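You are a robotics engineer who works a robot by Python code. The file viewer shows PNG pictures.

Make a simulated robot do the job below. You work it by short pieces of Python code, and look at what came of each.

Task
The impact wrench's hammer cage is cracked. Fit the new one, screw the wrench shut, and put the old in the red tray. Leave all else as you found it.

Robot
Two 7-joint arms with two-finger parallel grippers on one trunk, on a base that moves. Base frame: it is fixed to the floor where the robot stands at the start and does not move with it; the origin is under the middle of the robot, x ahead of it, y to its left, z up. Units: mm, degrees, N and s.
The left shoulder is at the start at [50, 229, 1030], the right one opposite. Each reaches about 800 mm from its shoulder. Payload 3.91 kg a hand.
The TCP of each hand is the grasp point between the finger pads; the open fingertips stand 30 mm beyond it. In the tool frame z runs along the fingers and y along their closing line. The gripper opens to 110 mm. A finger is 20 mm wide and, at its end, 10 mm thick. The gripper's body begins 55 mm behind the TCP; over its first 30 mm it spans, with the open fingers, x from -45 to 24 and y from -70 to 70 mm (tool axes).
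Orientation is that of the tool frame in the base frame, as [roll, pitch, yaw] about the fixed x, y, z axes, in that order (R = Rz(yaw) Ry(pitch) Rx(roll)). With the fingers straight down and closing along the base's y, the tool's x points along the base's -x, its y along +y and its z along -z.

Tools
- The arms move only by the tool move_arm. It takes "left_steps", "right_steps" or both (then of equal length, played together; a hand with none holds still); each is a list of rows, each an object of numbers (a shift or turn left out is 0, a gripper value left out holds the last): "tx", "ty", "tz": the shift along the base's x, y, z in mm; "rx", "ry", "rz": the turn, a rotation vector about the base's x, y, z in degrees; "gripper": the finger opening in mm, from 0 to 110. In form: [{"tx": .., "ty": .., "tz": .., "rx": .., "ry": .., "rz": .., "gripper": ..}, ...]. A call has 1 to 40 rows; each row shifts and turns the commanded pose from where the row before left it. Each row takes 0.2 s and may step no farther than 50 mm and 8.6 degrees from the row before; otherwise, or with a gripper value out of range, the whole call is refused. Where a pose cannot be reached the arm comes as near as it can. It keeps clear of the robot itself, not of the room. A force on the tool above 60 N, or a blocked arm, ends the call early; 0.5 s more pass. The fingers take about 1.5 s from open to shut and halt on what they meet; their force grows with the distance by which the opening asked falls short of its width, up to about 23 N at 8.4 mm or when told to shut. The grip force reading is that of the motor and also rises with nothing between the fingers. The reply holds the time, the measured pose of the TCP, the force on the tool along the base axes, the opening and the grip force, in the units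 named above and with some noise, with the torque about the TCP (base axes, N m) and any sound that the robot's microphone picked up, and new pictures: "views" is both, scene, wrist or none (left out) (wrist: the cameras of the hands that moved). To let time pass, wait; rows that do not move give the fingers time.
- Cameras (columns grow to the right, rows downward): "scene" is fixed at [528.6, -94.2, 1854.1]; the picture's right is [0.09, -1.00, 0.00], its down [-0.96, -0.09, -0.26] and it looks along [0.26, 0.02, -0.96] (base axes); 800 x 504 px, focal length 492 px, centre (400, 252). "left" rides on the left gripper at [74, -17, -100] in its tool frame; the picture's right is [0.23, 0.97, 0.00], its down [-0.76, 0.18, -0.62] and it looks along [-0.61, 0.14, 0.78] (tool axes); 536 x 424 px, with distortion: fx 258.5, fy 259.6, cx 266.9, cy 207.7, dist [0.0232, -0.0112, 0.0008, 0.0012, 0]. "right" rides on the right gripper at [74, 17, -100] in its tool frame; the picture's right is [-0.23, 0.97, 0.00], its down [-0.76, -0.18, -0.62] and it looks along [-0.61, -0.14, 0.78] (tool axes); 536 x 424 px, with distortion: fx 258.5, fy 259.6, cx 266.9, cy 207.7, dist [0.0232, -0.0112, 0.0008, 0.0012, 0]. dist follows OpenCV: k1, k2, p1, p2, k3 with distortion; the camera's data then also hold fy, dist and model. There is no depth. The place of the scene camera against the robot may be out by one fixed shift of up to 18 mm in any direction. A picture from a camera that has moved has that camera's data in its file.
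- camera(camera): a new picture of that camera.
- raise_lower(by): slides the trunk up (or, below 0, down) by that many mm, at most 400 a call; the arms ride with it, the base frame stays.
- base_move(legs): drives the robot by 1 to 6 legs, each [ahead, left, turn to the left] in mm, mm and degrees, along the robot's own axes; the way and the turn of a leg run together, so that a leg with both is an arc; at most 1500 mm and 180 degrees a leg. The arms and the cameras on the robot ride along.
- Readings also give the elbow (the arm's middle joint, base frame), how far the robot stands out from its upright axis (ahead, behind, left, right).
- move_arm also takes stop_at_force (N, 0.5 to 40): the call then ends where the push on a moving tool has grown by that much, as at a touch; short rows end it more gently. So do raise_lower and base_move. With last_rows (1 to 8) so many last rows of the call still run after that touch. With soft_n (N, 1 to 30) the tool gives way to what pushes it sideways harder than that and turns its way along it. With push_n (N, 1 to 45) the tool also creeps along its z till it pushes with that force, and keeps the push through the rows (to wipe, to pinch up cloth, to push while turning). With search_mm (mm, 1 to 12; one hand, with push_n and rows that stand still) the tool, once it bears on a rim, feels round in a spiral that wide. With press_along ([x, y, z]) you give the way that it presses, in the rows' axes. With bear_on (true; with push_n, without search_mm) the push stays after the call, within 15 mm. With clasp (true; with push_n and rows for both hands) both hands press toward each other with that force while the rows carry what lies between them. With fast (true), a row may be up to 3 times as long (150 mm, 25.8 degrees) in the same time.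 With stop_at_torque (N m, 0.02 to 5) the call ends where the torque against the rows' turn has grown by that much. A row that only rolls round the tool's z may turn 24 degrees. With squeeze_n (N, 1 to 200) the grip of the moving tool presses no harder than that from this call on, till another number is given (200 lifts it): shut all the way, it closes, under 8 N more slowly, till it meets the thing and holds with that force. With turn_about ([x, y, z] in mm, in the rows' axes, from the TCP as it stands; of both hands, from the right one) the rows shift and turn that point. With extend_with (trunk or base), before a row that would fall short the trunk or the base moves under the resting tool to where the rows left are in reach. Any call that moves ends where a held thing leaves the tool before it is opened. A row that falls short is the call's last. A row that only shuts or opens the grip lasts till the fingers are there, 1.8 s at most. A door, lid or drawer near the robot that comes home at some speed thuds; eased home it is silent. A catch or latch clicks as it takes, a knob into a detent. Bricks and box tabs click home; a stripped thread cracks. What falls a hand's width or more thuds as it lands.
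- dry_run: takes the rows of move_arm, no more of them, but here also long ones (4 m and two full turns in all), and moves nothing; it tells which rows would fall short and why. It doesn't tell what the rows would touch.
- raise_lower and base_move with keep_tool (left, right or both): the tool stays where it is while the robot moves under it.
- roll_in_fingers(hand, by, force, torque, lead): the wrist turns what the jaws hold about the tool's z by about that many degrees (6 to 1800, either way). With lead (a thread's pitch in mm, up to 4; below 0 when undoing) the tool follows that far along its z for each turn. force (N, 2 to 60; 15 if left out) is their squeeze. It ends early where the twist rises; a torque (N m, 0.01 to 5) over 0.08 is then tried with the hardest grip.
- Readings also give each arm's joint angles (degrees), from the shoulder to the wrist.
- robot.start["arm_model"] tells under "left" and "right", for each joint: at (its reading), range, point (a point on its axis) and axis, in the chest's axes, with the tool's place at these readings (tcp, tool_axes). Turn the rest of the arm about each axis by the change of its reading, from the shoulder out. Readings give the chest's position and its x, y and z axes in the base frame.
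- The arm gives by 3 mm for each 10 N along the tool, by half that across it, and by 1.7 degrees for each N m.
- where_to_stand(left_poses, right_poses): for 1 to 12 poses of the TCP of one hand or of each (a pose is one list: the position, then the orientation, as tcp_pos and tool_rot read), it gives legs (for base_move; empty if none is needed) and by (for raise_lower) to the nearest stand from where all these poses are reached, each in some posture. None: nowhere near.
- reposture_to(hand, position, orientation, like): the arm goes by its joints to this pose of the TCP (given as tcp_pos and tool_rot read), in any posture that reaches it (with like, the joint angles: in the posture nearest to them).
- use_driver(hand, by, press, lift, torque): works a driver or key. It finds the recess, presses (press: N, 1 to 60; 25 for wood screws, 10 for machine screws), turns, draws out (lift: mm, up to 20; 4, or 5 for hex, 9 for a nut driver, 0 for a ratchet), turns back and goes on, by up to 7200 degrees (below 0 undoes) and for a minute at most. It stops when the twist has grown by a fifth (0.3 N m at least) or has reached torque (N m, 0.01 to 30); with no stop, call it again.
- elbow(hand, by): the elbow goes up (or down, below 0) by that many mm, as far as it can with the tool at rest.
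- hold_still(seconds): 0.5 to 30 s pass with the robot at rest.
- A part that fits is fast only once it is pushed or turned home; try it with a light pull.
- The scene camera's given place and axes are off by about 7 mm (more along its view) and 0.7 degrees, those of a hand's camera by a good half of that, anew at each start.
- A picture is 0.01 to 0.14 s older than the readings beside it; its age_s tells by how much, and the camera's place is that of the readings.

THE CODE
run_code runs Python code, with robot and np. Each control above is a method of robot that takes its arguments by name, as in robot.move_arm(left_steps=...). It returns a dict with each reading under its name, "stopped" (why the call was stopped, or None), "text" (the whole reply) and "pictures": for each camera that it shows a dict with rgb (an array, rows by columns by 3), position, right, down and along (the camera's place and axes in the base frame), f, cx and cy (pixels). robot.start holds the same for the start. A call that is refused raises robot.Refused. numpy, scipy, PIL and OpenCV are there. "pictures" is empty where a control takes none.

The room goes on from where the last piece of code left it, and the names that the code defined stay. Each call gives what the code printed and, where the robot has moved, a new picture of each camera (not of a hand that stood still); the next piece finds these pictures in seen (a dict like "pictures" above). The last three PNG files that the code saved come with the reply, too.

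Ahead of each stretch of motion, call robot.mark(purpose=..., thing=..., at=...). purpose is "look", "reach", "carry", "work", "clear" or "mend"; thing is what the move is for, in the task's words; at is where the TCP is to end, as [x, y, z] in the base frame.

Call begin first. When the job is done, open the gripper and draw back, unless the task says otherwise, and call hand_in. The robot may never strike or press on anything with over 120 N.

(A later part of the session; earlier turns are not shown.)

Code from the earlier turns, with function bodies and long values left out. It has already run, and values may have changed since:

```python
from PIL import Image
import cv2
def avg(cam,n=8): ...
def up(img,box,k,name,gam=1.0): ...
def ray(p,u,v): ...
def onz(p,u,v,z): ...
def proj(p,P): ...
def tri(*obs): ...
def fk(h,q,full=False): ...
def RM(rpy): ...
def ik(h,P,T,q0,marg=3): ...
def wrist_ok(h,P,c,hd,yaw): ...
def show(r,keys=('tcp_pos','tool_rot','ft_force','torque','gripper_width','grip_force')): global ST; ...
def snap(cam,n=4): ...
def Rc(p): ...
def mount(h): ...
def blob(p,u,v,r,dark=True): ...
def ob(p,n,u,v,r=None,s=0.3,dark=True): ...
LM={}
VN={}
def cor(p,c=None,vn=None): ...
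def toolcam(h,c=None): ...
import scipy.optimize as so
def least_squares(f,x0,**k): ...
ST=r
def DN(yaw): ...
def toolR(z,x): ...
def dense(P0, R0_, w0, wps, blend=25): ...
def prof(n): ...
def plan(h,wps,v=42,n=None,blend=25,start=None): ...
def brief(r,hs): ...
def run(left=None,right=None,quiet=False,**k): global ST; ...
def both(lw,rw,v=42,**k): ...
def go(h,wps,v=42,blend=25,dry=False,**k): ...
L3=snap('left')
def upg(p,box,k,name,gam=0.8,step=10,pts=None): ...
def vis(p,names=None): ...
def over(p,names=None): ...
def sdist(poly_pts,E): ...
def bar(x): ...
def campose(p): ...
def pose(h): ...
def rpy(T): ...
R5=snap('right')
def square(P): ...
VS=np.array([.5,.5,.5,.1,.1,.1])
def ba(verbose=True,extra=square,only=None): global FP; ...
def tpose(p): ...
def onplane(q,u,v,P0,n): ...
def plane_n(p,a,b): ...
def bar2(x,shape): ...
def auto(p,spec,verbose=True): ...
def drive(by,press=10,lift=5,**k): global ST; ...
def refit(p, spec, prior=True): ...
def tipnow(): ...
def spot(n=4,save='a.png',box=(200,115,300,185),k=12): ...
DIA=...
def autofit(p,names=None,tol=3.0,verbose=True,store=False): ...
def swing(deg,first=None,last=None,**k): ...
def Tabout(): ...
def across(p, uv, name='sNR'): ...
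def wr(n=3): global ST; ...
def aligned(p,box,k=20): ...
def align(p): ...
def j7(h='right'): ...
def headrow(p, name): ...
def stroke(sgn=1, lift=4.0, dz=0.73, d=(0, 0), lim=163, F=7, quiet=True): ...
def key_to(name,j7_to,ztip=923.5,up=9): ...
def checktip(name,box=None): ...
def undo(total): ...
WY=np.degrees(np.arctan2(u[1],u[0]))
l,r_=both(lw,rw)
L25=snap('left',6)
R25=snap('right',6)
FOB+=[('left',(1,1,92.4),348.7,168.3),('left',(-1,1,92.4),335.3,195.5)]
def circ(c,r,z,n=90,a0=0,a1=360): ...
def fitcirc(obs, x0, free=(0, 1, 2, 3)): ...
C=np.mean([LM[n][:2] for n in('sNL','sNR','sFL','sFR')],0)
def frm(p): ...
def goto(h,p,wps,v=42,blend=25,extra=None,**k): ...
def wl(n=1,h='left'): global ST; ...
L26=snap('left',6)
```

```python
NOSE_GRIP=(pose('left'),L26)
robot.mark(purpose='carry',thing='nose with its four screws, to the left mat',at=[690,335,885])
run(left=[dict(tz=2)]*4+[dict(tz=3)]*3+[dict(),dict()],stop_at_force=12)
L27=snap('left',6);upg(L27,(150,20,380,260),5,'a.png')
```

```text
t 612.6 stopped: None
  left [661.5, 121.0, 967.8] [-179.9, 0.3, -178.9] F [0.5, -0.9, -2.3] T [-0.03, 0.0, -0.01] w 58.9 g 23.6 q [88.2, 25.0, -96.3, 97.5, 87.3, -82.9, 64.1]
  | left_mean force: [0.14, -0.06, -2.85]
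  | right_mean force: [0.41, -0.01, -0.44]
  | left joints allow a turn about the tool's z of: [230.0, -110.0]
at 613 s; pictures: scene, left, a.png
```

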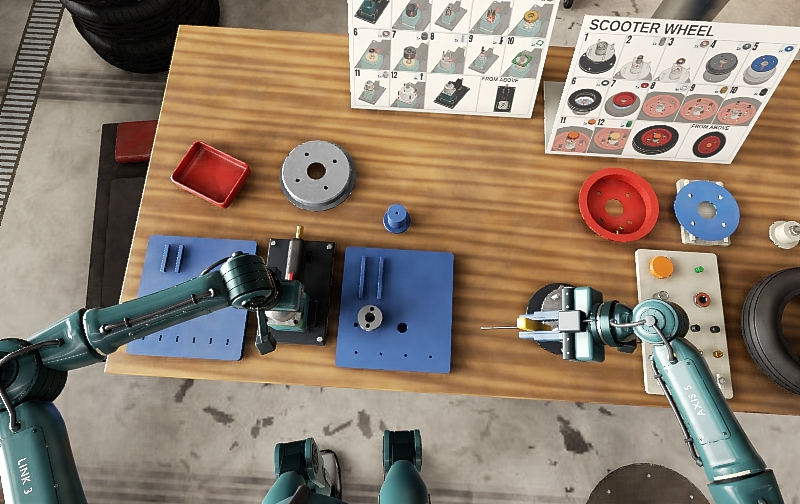

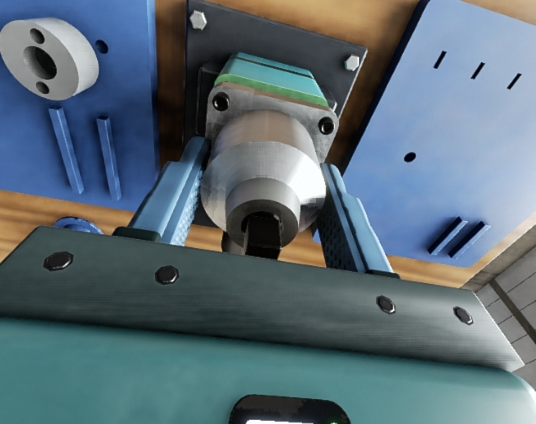

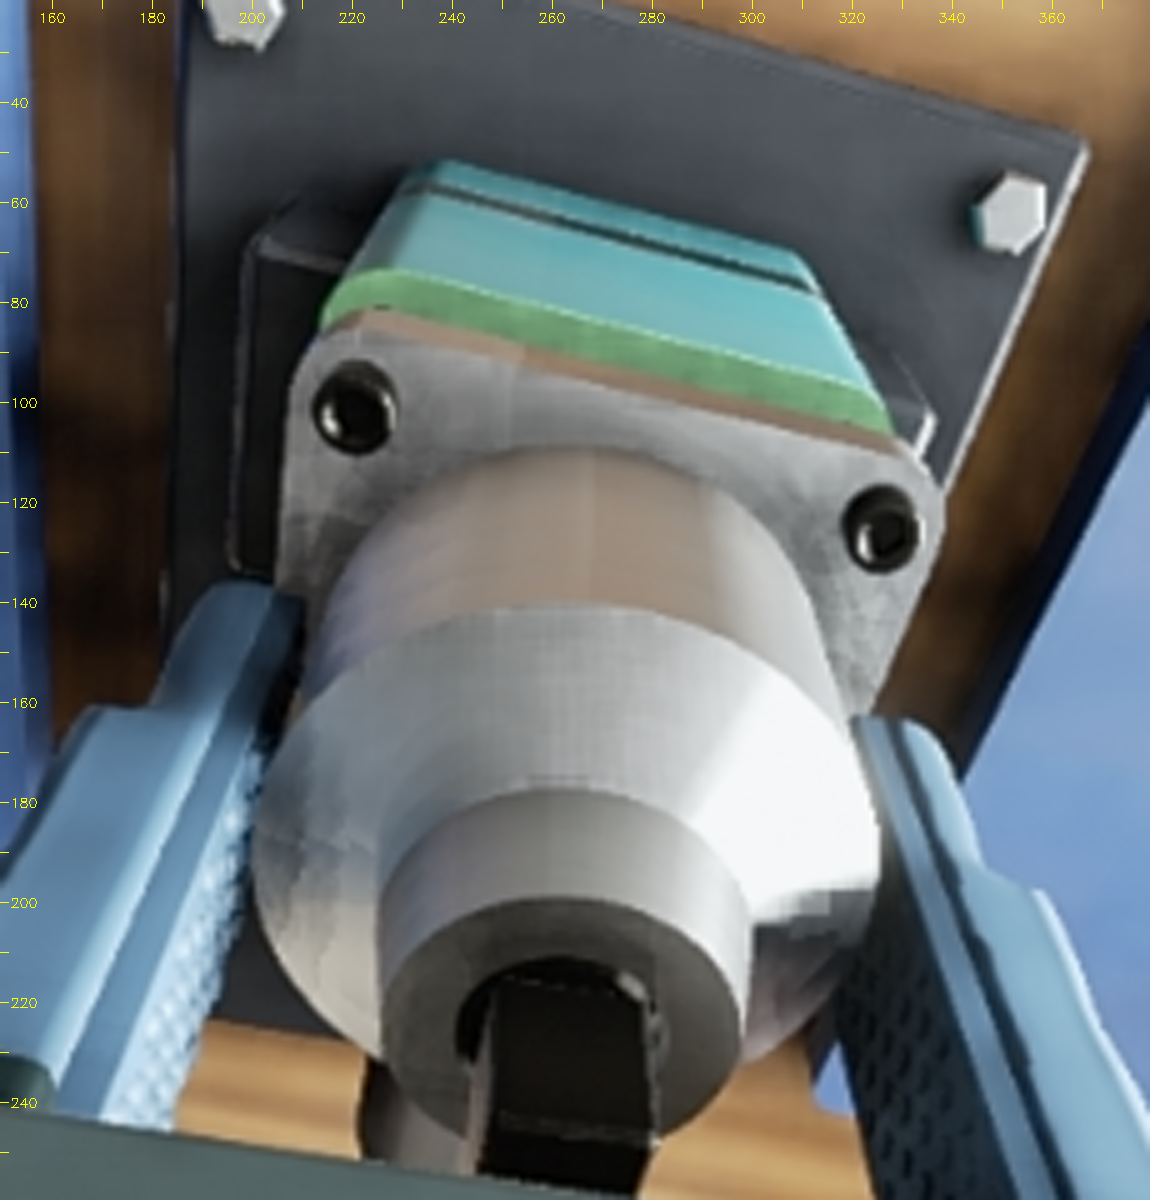

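```python
autofit(L27,['LH','SL1','SL2','SL3','P1','CA','CB'],tol=4)
q=cor(L27)
for z in (985,990,995,1000,1005): print(z,proj(q,[[C[0]-6.35,C[1],z],[C[0]-6.35,C[1],z-16]]))
print('L26',proj(cor(L26),[[C[0]-6.35,C[1],z] for z in (969,972,974,976,990)]))
Image.fromarray(np.hstack([upg(p,(215,185,305,270),8,None,gam=0.45) for p in (L26,L27)])).save('a.png')
R27=snap('right',6);upg(R27,(230,130,330,230),8,'b.png',gam=0.6)
```

```text
autofit 53 ['LH'] [ 0.03 -0.01  0.01 -0.   -0.01 -0.  ] max res 0.01
985 [[263.7 212.4]
 [264.1 189.7]]
990 [[263.6 220.6]
 [264.  196.2]]
995 [[263.5 229.6]
 [263.9 203.3]]
1000 [[263.3 239.2]
 [263.8 210.8]]
1005 [[263.1 249.7]
 [263.6 218.9]]
L26 [[266.  214.1]
 [266.  219.1]
 [265.9 222.5]
 [265.9 226. ]
 [265.8 254.2]]
at 613 s; pictures: a.png, b.png
```

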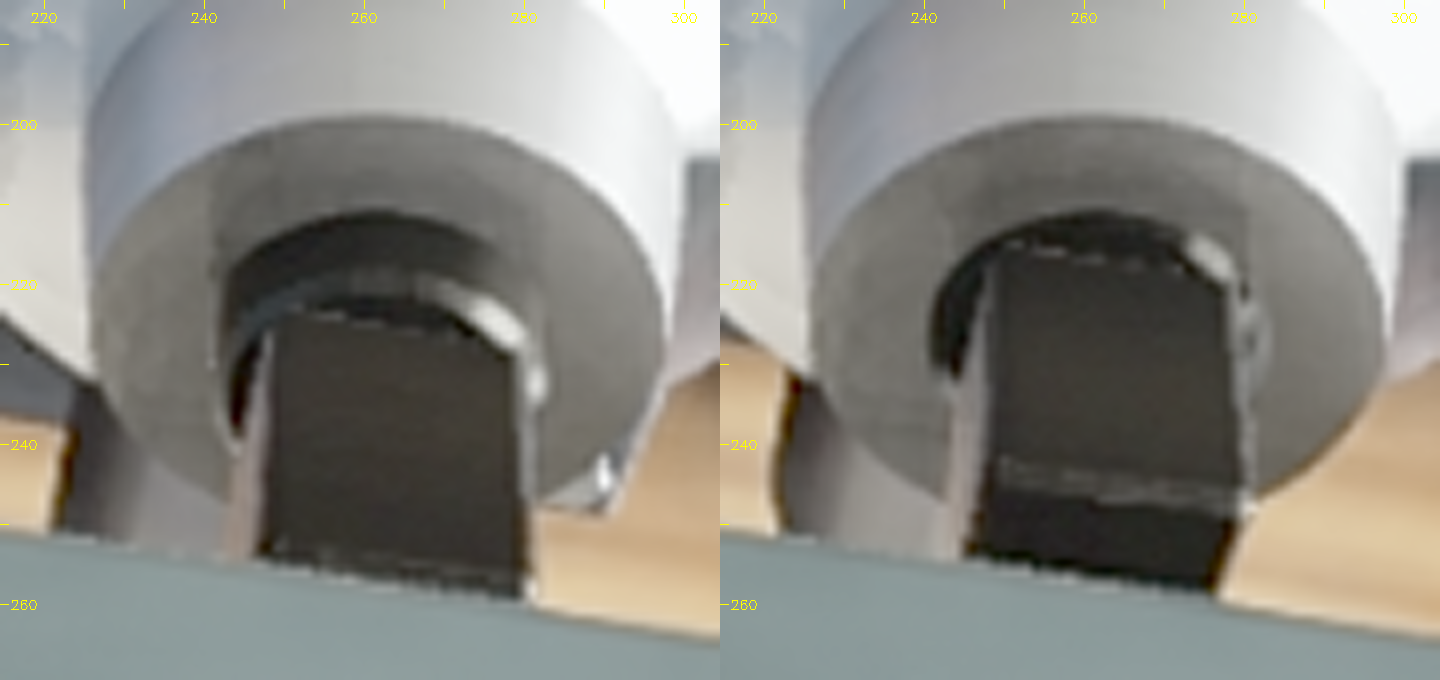

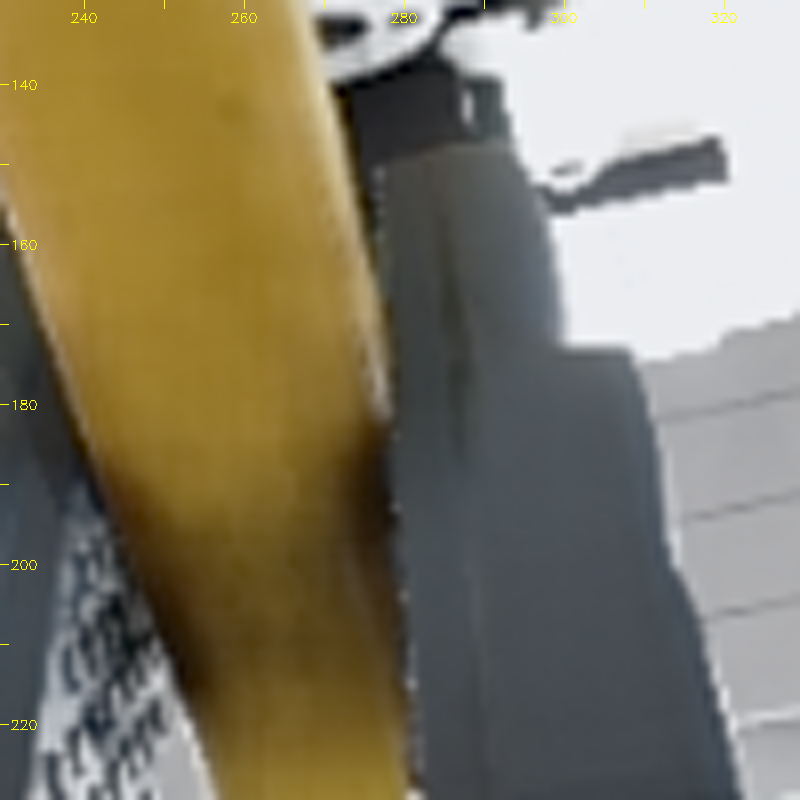

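```python
def auto2(p,spec):
    v=vis(p);o={}
    for n,r in spec.items():
        b=blob(p,*v[n],abs(r)+1.5,r>0)
        if b: b=blob(p,*b,abs(r),r>0)
        if b: o[n]=b
    return o
sp=dict(LH=8,SL1=11.5,SL2=11.5,P1=9,CA=11,CB=10,B1=-10,B2=-13)
for p in (L26,L27):
    o=auto2(p,sp);print({n:np.round(np.array(u)-vis(p)[n],1).tolist() for n,u in o.items()})
    refit(p,{n:tuple(u) for n,u in o.items() if n not in('B1','B2')});print(tpose(p)[0],rpy(tpose(p)[1]))
wl(3)
```

```text
{'LH': [-0.0, -0.1], 'SL1': [-0.3, -0.2], 'SL2': [-0.2, -0.2], 'P1': [1.8, -0.1], 'CA': [2.4, -0.2], 'CB': [1.9, -1.8], 'B1': [0.9, 0.1], 'B2': [1.3, -0.5]}
refit 6 [ 0.54 -0.04  1.34 -0.03 -0.09  0.  ] res 1.14
[662.  119.5 951.9] [-179.8    0.5 -178.8]
{'LH': [0.0, -0.0], 'SL1': [-0.1, -0.2], 'SL2': [-0.1, -0.2], 'P1': [0.2, 0.1], 'CA': [0.8, 0.7], 'CB': [1.1, -2.3], 'B1': [0.9, 0.4], 'B2': [0.4, -0.3]}
refit 6 [-0.02 -0.02  0.42 -0.03 -0.02 -0.02] res 2.23
[661.9 120.6 968.1] [-179.8    0.4 -178.8]
meanF [ 0.05  0.   -3.22] T [-0.01  0.   -0.01] [661.6, 120.7, 968.9] [-179.9, 0.3, -178.9] w 58.9
at 614 s; pictures: scene
```

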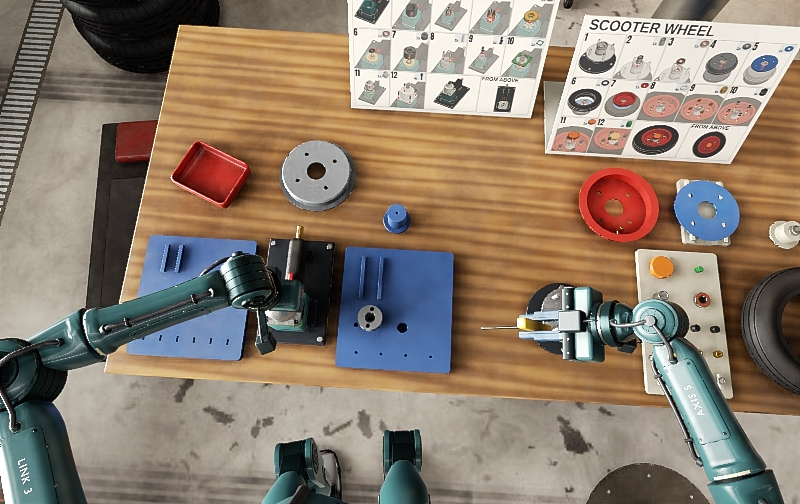

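```python
L28=snap('left',4)
run(left=[dict(tx=0.3,ty=-0.55),dict(tx=0.2,ty=-0.55),dict(),dict(),dict()])
L29=snap('left',4)
Image.fromarray(np.hstack([upg(p,(215,185,305,270),5,None,gam=0.45) for p in (L27,L28,L29)])).save('a.png')
```

```text
t 615.2 stopped: None
  left [662.6, 119.0, 968.9] [-179.9, 0.2, -178.9] F [0.1, -0.3, -4.1] T [0.01, 0.01, 0.03] w 58.9 g 23.0 q [88.2, 24.8, -96.2, 97.4, 87.4, -83.0, 64.1]
  | left_mean force: [-0.41, -0.43, -3.24]
  | right_mean force: [0.14, 0.04, -0.38]
  | left joints allow a turn about the tool's z of: [230.0, -110.0]
at 615 s; pictures: scene, a.png
```

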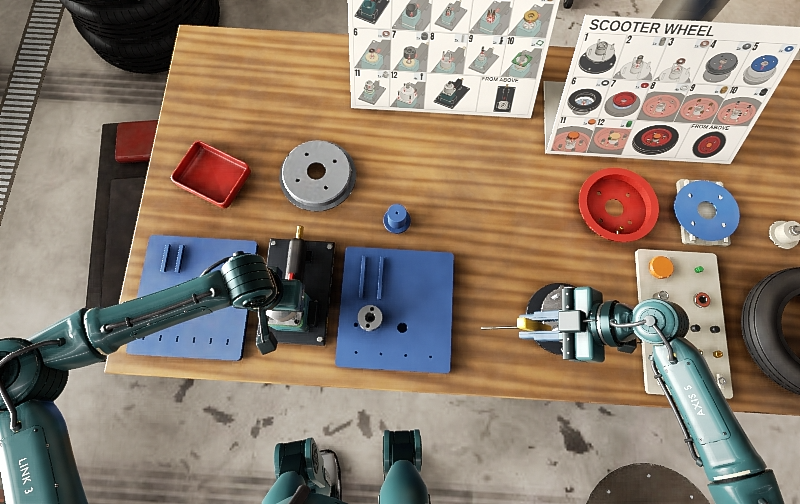

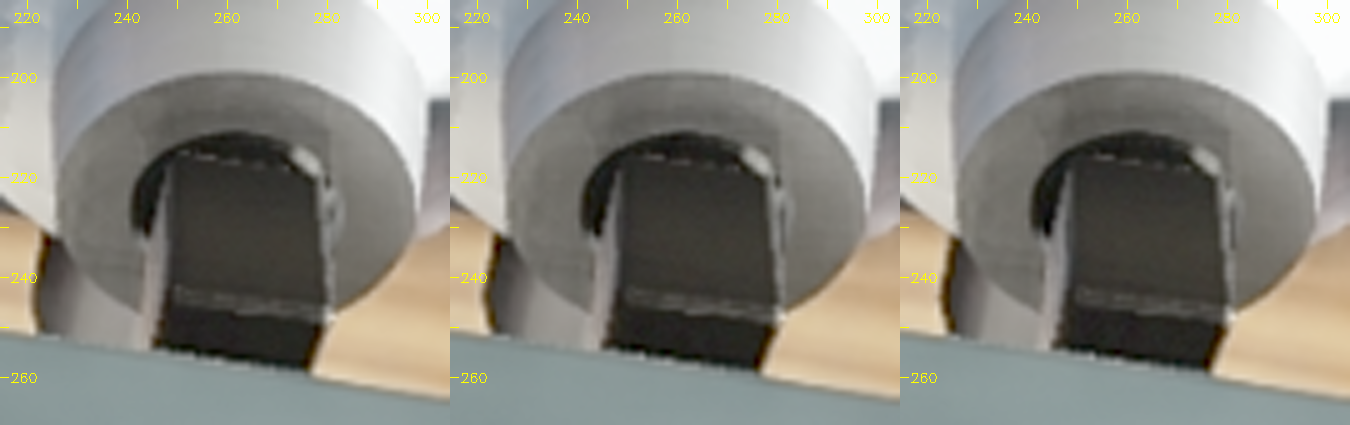

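```python
robot.mark(purpose='mend',thing='anvil caught in the nose',at=[662.6,119.3,958])
run(left=[dict(tz=-3),dict(tz=-3),dict(tz=-2.5),dict(tz=-2),dict(),dict(),dict()],stop_at_force=4)
L30=snap('left',4)
Image.fromarray(np.hstack([upg(p,(215,185,305,270),6,None,gam=0.45) for p in (L29,L30)])).save('a.png')
```

```text
t 616.8 stopped: stopped in row 6 (left hand): the force on the tool changed by as much as was asked; the commanded pose now lies on the row's line, as far along as the tool got
  left [661.9, 119.5, 960.3] [-179.8, 0.3, -178.9] F [1.0, -0.4, -1.9] T [-0.02, 0.03, 0.01] w 58.9 g 22.8 q [87.3, 24.7, -96.6, 97.0, 86.5, -82.3, 64.0]
  | left_mean force: [-0.82, 0.42, 0.4]
  | right_mean force: [-0.07, -0.96, 0.56]
  | left joints allow a turn about the tool's z of: [230.0, -110.0]
  | stopped in row 6 (left hand): the force on the tool changed by as much as was asked; the commanded pose now lies on the row's line, as far along as the tool got
at 617 s; pictures: scene, left, a.png
```

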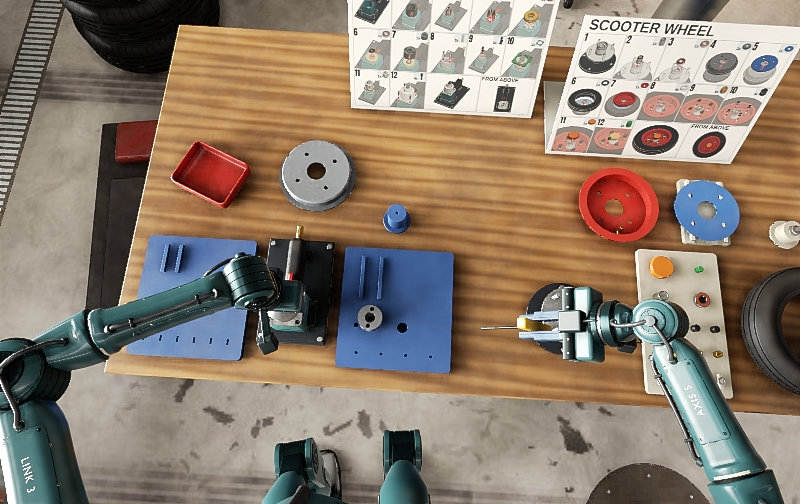

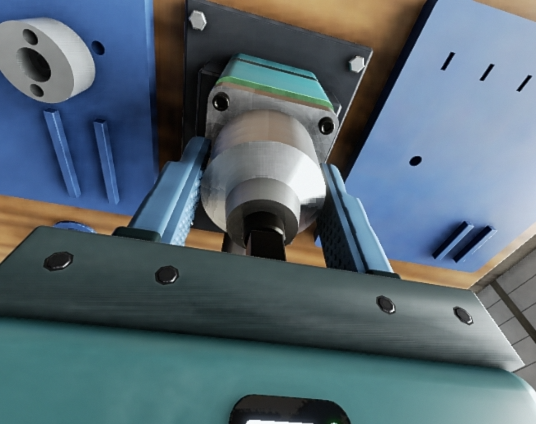

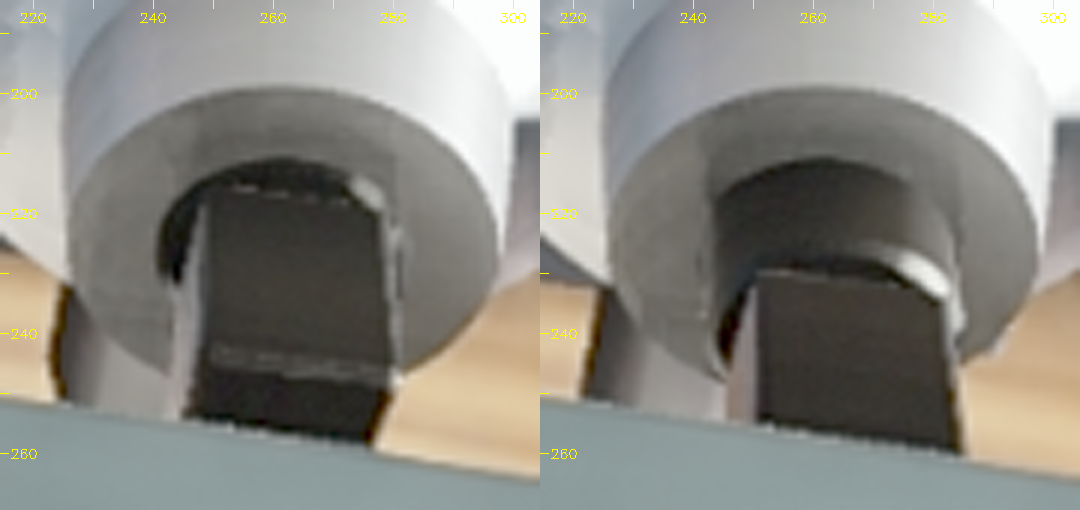

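```python
def track(pa,pb,pts3,half=9):
    # pose of view pb from patches round 3D points seen in the fitted view pa (patches lie in level planes)
    qa=cor(pa);ga=pa['rgb'].mean(2).astype(np.float32);gb=pb['rgb'].mean(2).astype(np.float32)
    VN[pb['id']]=np.zeros(6)
    for it in range(2):
        qb=cor(pb);U=[];X=[]
        for P in pts3:
            P=np.array(P,float);ub=proj(qb,P);ua=proj(qa,P)
            if min(ub[0],ub[1],ua[0],ua[1])<half+2 or max(ub[0],ua[0])>533-half: continue
            E=np.array([P+[3,0,0],P+[0,3,0]]);A=(proj(qa,E)-ua).T@np.linalg.inv((proj(qb,E)-ub).T)
            Y,Xg=np.mgrid[-half:half+1,-half:half+1].astype(np.float32)
            ta=cv2.remap(ga,(ua[0]+A[0,0]*Xg+A[0,1]*Y).astype(np.float32),(ua[1]+A[1,0]*Xg+A[1,1]*Y).astype(np.float32),cv2.INTER_CUBIC)
            w=np.array([[1,0,ub[0]-half],[0,1,ub[1]-half]],np.float32)
            try: cc,w=cv2.findTransformECC(ta,gb,w,cv2.MOTION_TRANSLATION,(3,60,1e-4),None,1)
            except cv2.error: continue
            u=w[:,2]+half
            if cc>0.85 and np.linalg.norm(u-ub)<6: U.append(u);X.append(P)
        U=np.array(U,float);X=np.array(X)
        f=lambda x:np.r_[((np.atleast_2d(proj(cor(pb,None,x),X))-U)/0.15).ravel(),x/VS]
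        r=so.least_squares(f,np.zeros(6),loss='soft_l1',f_scale=1.5);VN[pb['id']]=r.x
    e=np.abs(r.fun[:-6].reshape(-1,2)*.15).max(1)
    P,T=tpose(pb)
    with np.printoptions(precision=2): print('track',pb['id'],len(U),'res',e,'pose',P,rpy(T))
    return P,T
q=cor(L26)
WPTS=[LM[n] for n in('LH','SL1','SL2','P1','B1','B2','CB','CA')]+[onz(q,*uv,z) for uv,z in(((95,125),846),((44,116),846),((108,207),846),((70,200),846),((375,51),831))]
print(tpose(L26)[0])
for p in (L27,L29,L30): track(L26,p,WPTS)
Image.fromarray(np.hstack([upg(p,(225,195,300,270),9,None,gam=0.4) for p in (L26,L30)])).save('a.png')
```

```text
[662.  119.5 951.9]
track 53 13 res [0.04 0.07 0.05 0.1  0.2  0.11 0.07 0.04 0.18 0.2  0.17 0.18 0.09] pose [662.01 120.43 968.22] [-179.79    0.38 -178.74]
track 56 13 res [0.03 0.01 0.09 0.04 0.12 0.21 0.18 0.03 0.17 0.19 0.06 0.1  0.37] pose [662.44 118.73 968.84] [-179.84    0.37 -178.77]
track 57 13 res [0.1  0.03 0.02 0.1  0.11 0.04 0.22 0.11 0.09 0.12 0.07 0.58 0.09] pose [662.82 119.16 960.06] [-179.76    0.39 -178.76]
at 617 s; pictures: a.png
```

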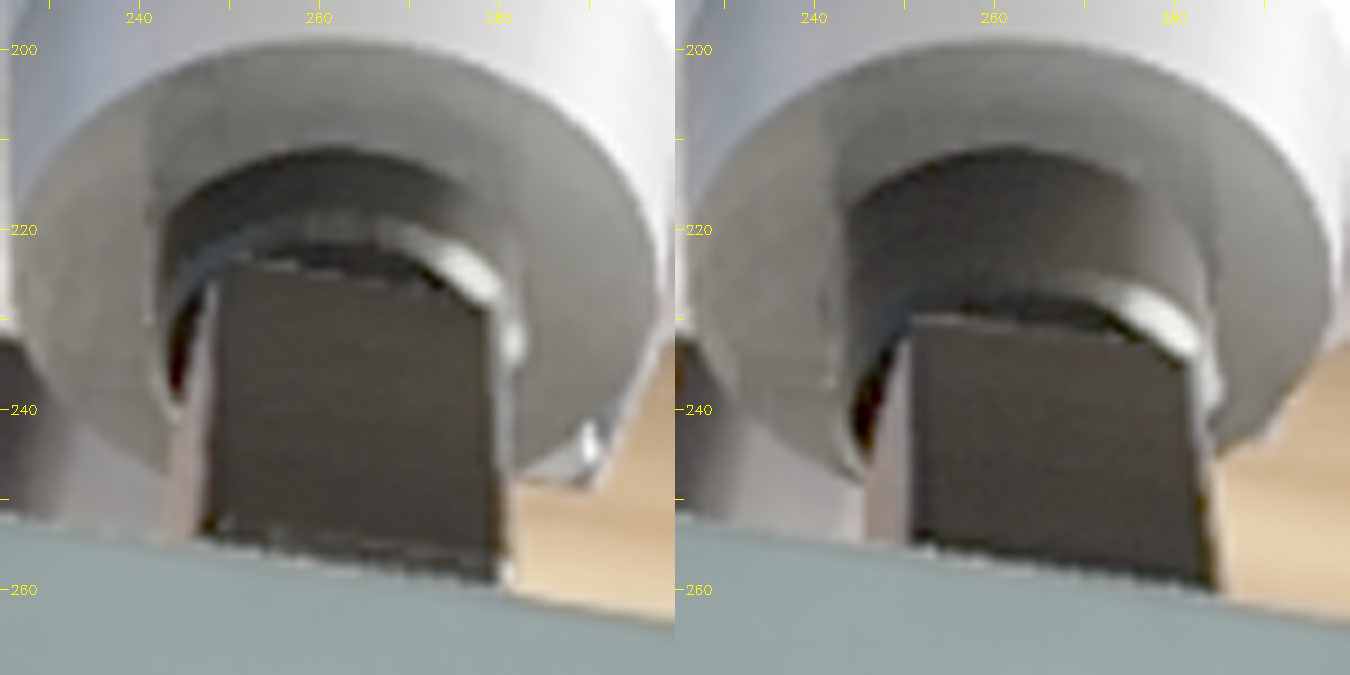

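```python
run(left=[dict(tz=1.2,tx=-0.3,ty=0.3)]+[dict(tx=-0.1,ty=0.42)]*5+[dict(),dict(),dict()])
L31=snap('left',4);track(L26,L31,WPTS)
Image.fromarray(np.hstack([upg(p,(225,195,300,270),9,None,gam=0.4) for p in (L30,L31)])).save('a.png')
```

```text
t 618.7 stopped: None
  left [662.2, 121.0, 961.0] [-179.8, 0.3, -178.9] F [-0.4, -0.6, -3.8] T [-0.01, 0.01, -0.03] w 58.9 g 22.7 q [87.4, 25.1, -96.6, 97.3, 86.5, -82.3, 63.9]
  | left_mean force: [-0.29, -0.27, -3.21]
  | right_mean force: [-0.31, -0.08, -0.03]
  | left joints allow a turn about the tool's z of: [230.0, -110.0]
track 58 13 res [0.11 0.07 0.03 0.12 0.13 0.14 0.14 0.14 0.18 0.1  0.79 0.31 0.15] pose [661.96 121.2  961.02] [-179.76    0.43 -178.76]
at 619 s; pictures: scene, a.png
```

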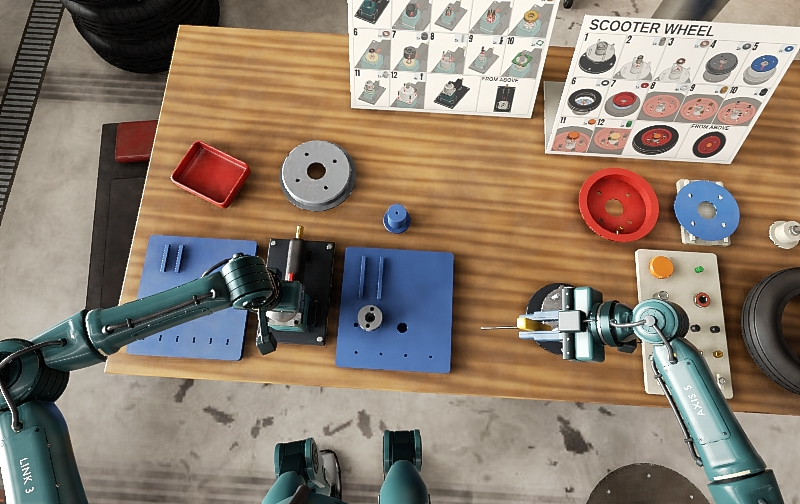

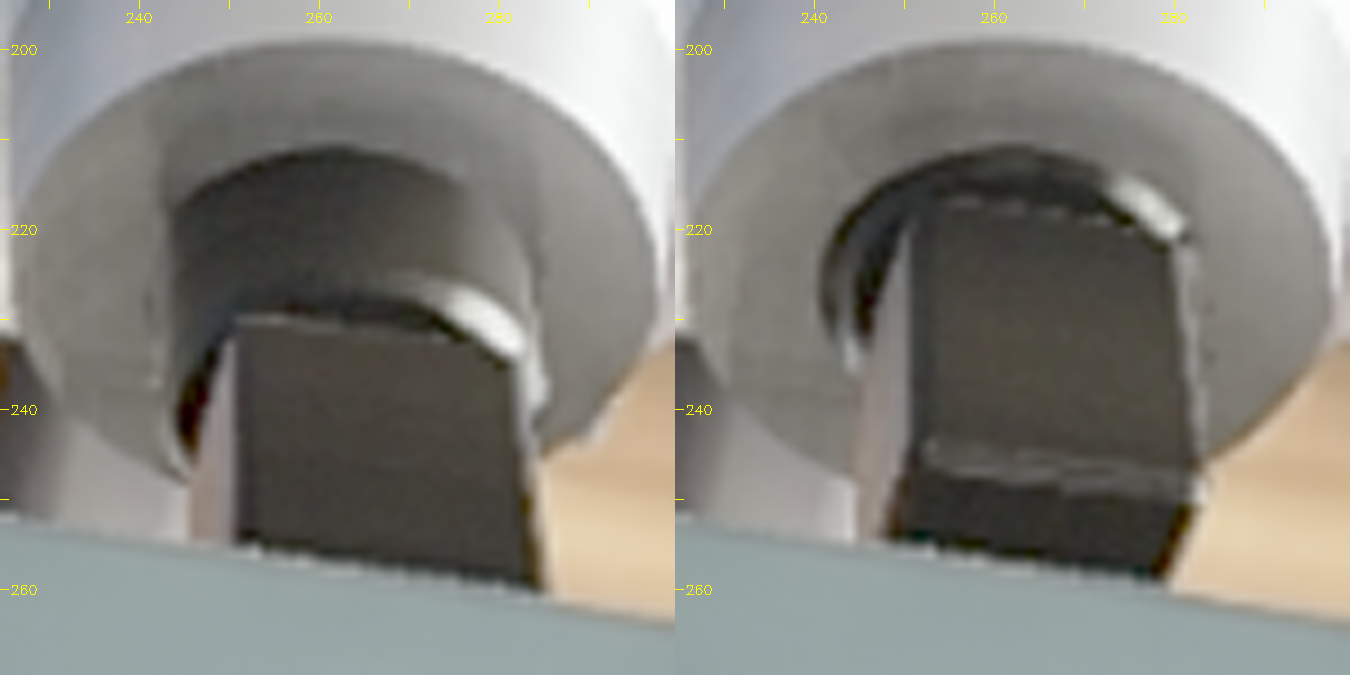

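```python
def anv(ps):
    Image.fromarray(np.hstack([upg(p,(225,195,300,270),int(18/len(ps)),None,gam=0.4) for p in ps])).save('a.png')
run(left=[dict(ty=-0.6,tz=-0.6)]*3+[dict(ty=-0.35)]*4+[dict(),dict(),dict()])
L32=snap('left',4);track(L26,L32,WPTS);anv([L31,L32])
```

```text
t 620.8 stopped: None
  left [662.0, 117.8, 958.6] [-179.9, 0.3, -178.9] F [-0.6, 0.4, -2.2] T [0.03, -0.02, 0.0] w 58.9 g 23.5 q [87.1, 24.6, -96.6, 97.1, 86.3, -82.2, 64.3]
  | left_mean force: [0.1, -0.13, -1.87]
  | right_mean force: [0.04, -0.1, -0.39]
  | left joints allow a turn about the tool's z of: [230.0, -110.0]
track 59 13 res [0.05 0.06 0.05 0.04 0.14 0.08 0.08 0.1  0.08 0.21 0.31 0.27 0.06] pose [661.76 118.03 959.22] [-179.77    0.42 -178.78]
at 621 s; pictures: scene, left, a.png
```

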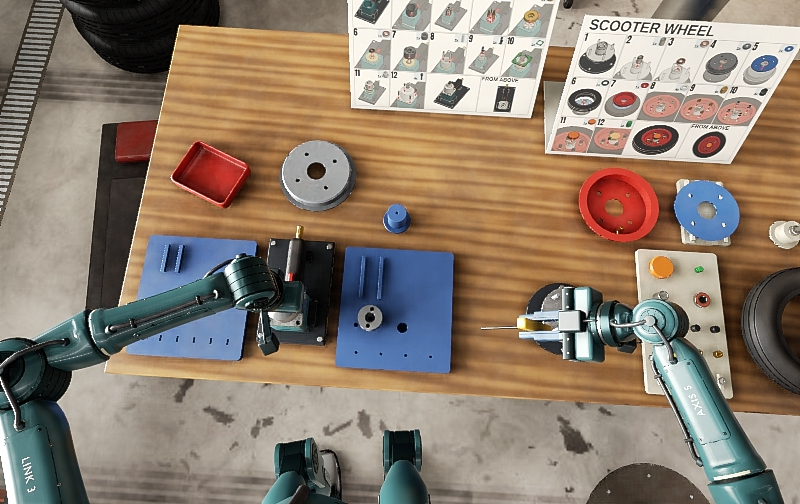

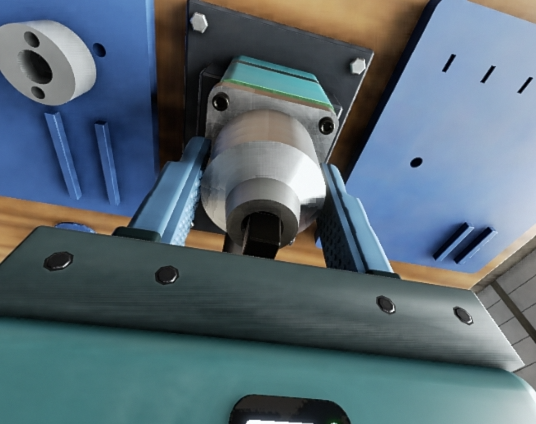

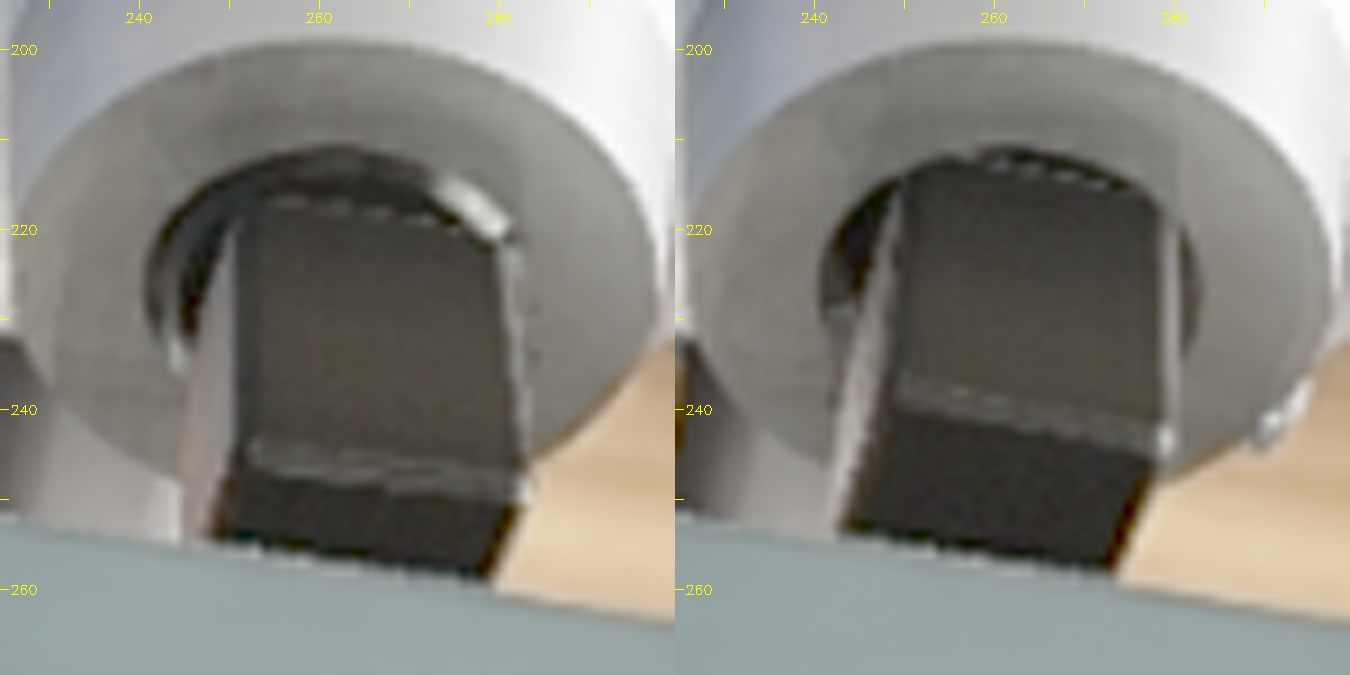

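```python
robot.mark(purpose='carry',thing='nose with its four screws, to the left mat',at=[690,335,885])
run(left=[dict(tx=0.2,ty=0.9,tz=1),dict(tz=3),dict(tz=5),dict(tz=6),dict(tz=6),dict(tz=5),dict(),dict(),dict()])
L33=snap('left',4);track(L26,L33,WPTS);anv([L32,L33])
```

```text
t 622.9 stopped: None
  left [661.6, 120.0, 984.8] [-179.9, 0.3, -178.9] F [0.1, -0.3, -1.4] T [0.01, 0.04, 0.0] w 58.9 g 22.5 q [89.3, 25.1, -94.7, 97.8, 88.5, -84.8, 64.1]
  | left_mean force: [0.14, -0.24, -1.69]
  | right_mean force: [0.34, -0.37, -0.33]
  | left joints allow a turn about the tool's z of: [230.0, -110.0]
track 60 13 res [0.12 0.04 0.02 0.11 0.13 0.08 0.16 0.17 0.15 0.31 0.36 0.33 0.05] pose [662.26 119.48 984.84] [-179.8     0.37 -178.75]
at 623 s; pictures: scene, left, a.png
```

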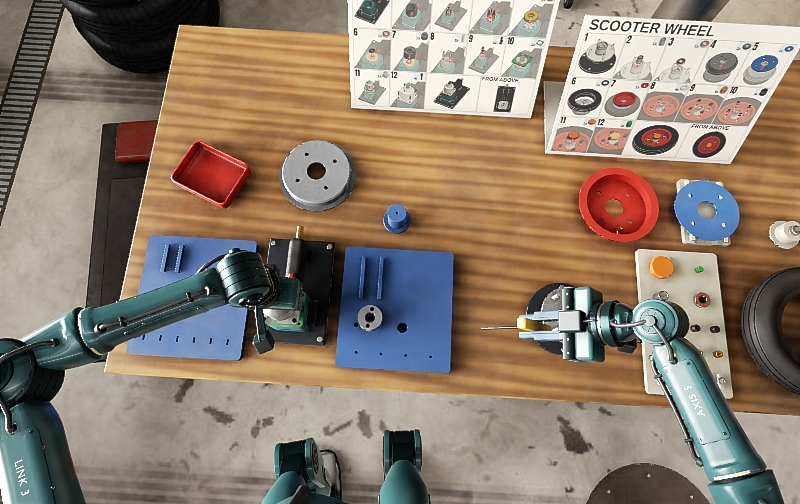

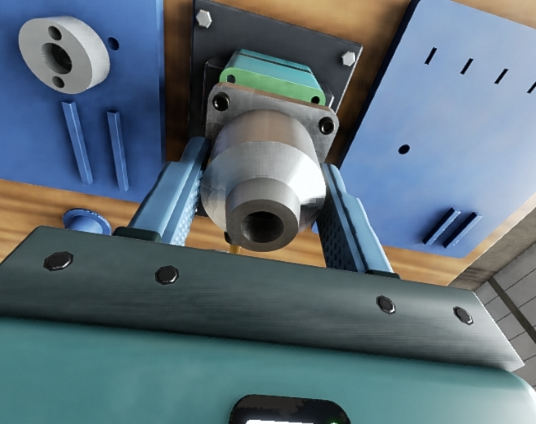

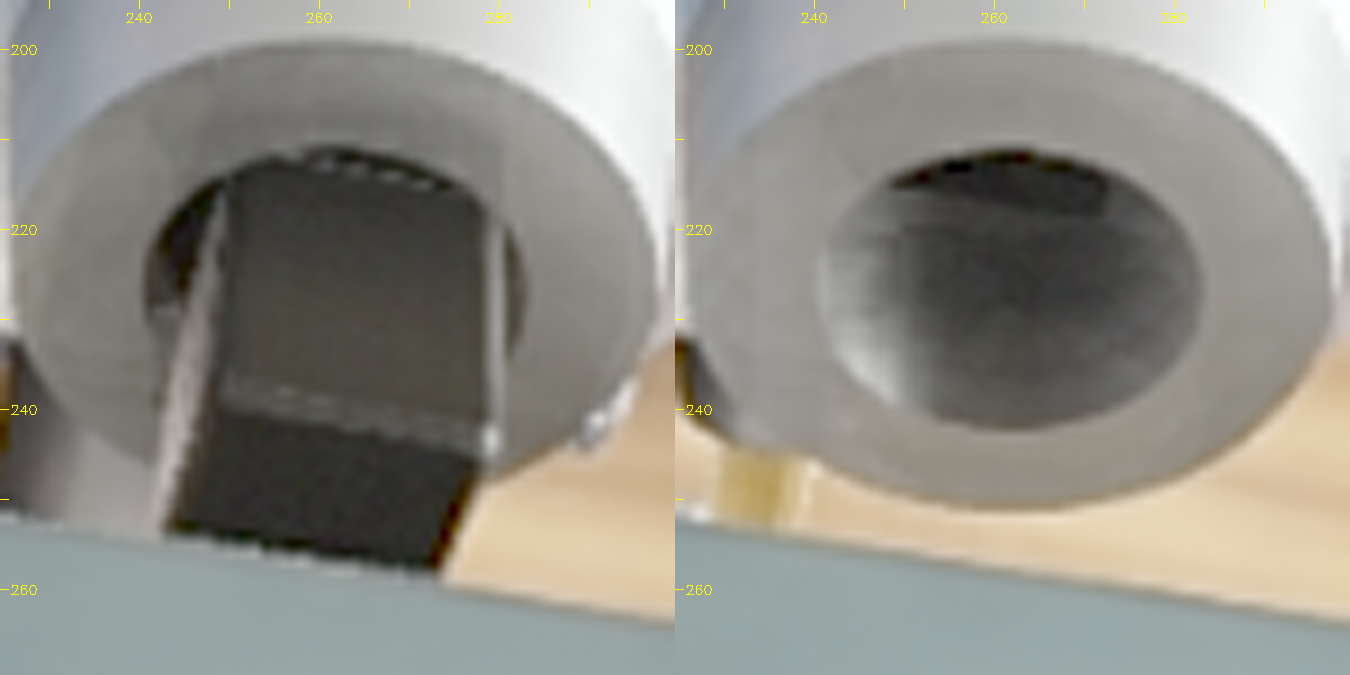

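```python
P,T=pose('left');NOSE_AT=np.array([680,335.])
print(onz(cor(L25),410,215,846),onz(cor(L25),430,182,846),onz(cor(L25),450,186,846))
go('left',[(P+[0,0,78],),([670,215,1064],),([*NOSE_AT,990],),([*NOSE_AT,893],)],v=36,blend=22)
run(left=[dict(tz=-2)]*8,stop_at_force=3.0)
L34=snap('left',4);upg(L34,(150,20,380,260),5,'a.png')
```

```text
[784.2 375.9 846. ] [725.7 368.1 846. ] [724.8 398.6 846. ]
t 626.2 stopped: None
  left [680.1, 334.7, 893.4] [-179.9, 0.3, -178.9] F [-0.2, 0.6, -1.9] T [0.0, -0.02, -0.02] w 58.9 g 22.9 q [79.5, 47.8, -96.6, 87.4, 83.4, -75.0, 32.0]
  | left joints allow a turn about the tool's z of: [200.0, -140.0]
t 628.3 stopped: stopped in row 8 (left hand): the force on the tool changed by as much as was asked; the commanded pose now lies on the row's line, as far along as the tool got
  left [680.5, 334.9, 883.6] [-179.9, 0.3, -178.9] F [-0.2, 0.1, -0.6] T [-0.03, -0.02, 0.0] w 58.9 g 22.9 q [78.3, 47.1, -97.4, 86.1, 82.9, -73.3, 31.8]
  | left joints allow a turn about the tool's z of: [200.0, -140.0]
  | stopped in row 8 (left hand): the force on the tool changed by as much as was asked; the commanded pose now lies on the row's line, as far along as the tool got
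at 628 s; pictures: scene, left, a.png
```

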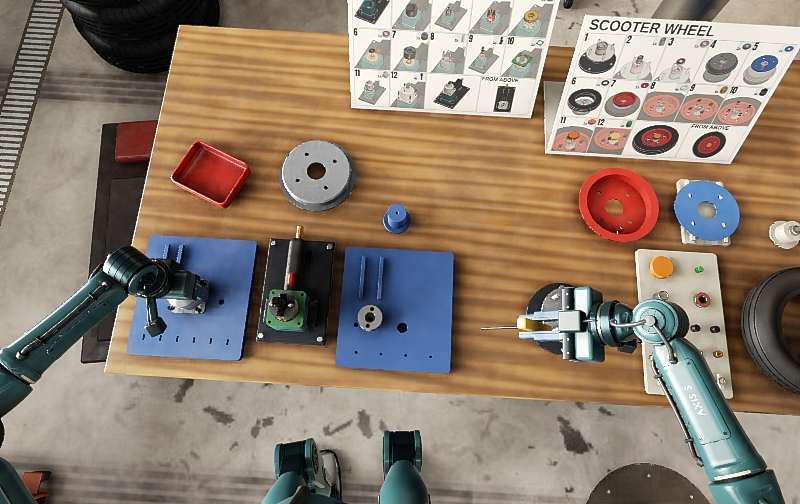

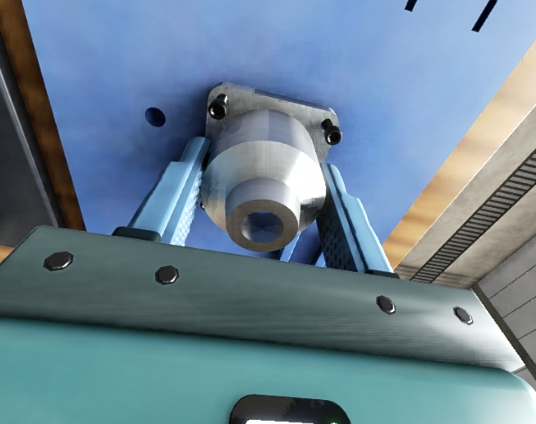

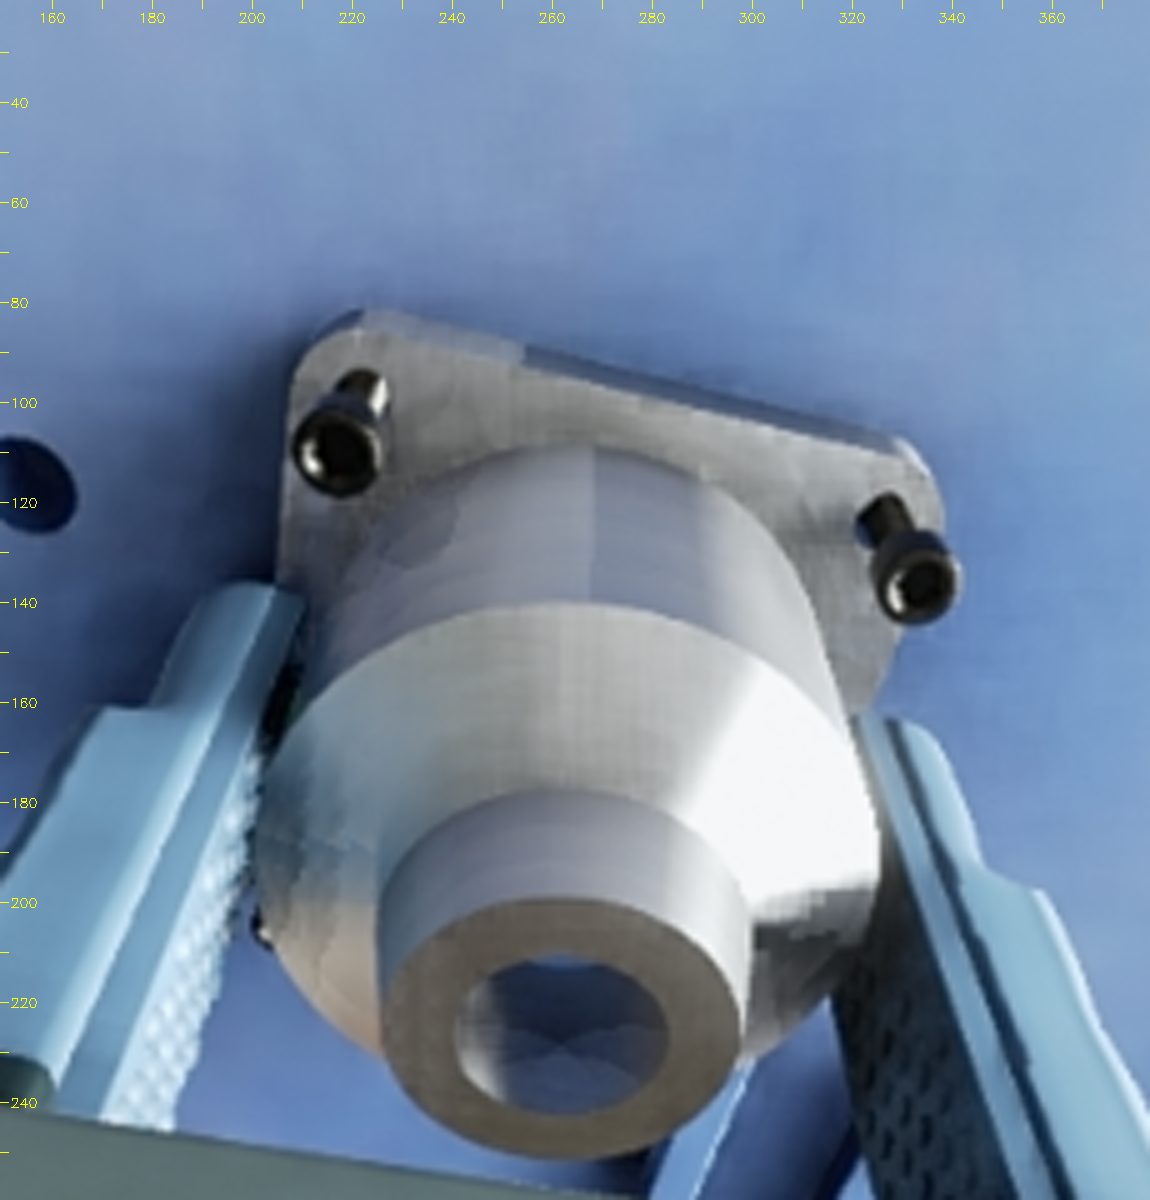

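```python
NOSE_PUT=(pose('left'),L34)
robot.mark(purpose='clear',thing='nose',at=[680,335,960])
run(left=[dict(tz=-0.4),dict(gripper=74)],quiet=True)
P,T=pose('left')
robot.mark(purpose='reach',thing='anvil',at=[C[0],C[1],990])
go('left',[(P+[0,0,70],),([672,240,1045],None,60),([C[0],C[1],1035],None,45)],blend=25)
L35=snap('left',8);S35=snap('scene',4)
autofit(L35,[n for n in DIA if n[0]!='s'],store=True)
upg(L35,(200,40,340,180),9,'a.png',gam=0.6);upg(S35,(255,280,320,340),16,'b.png',gam=0.6);upg(S35,(160,270,225,330),12,'c.png',gam=0.8)
```

```text
t 631.9 stopped: None
  left [661.5, 119.1, 1033.8] [-179.5, 0.4, -178.7] F [0.0, 0.9, -0.4] T [-0.03, 0.0, 0.0] w 44.5 g 0.1 q [94.2, 25.3, -90.2, 98.0, 93.8, -90.5, 64.0]
  | left joints allow a turn about the tool's z of: [230.0, -110.0]
autofit 62 ['P1', 'LH', 'CB', 'KH', 'SL1', 'SL2', 'SL3', 'SL4'] [-0.28  1.54  0.12  0.07 -0.01 -0.02] max res 0.52
at 632 s; pictures: scene, left, a.png, b.png, c.png
```

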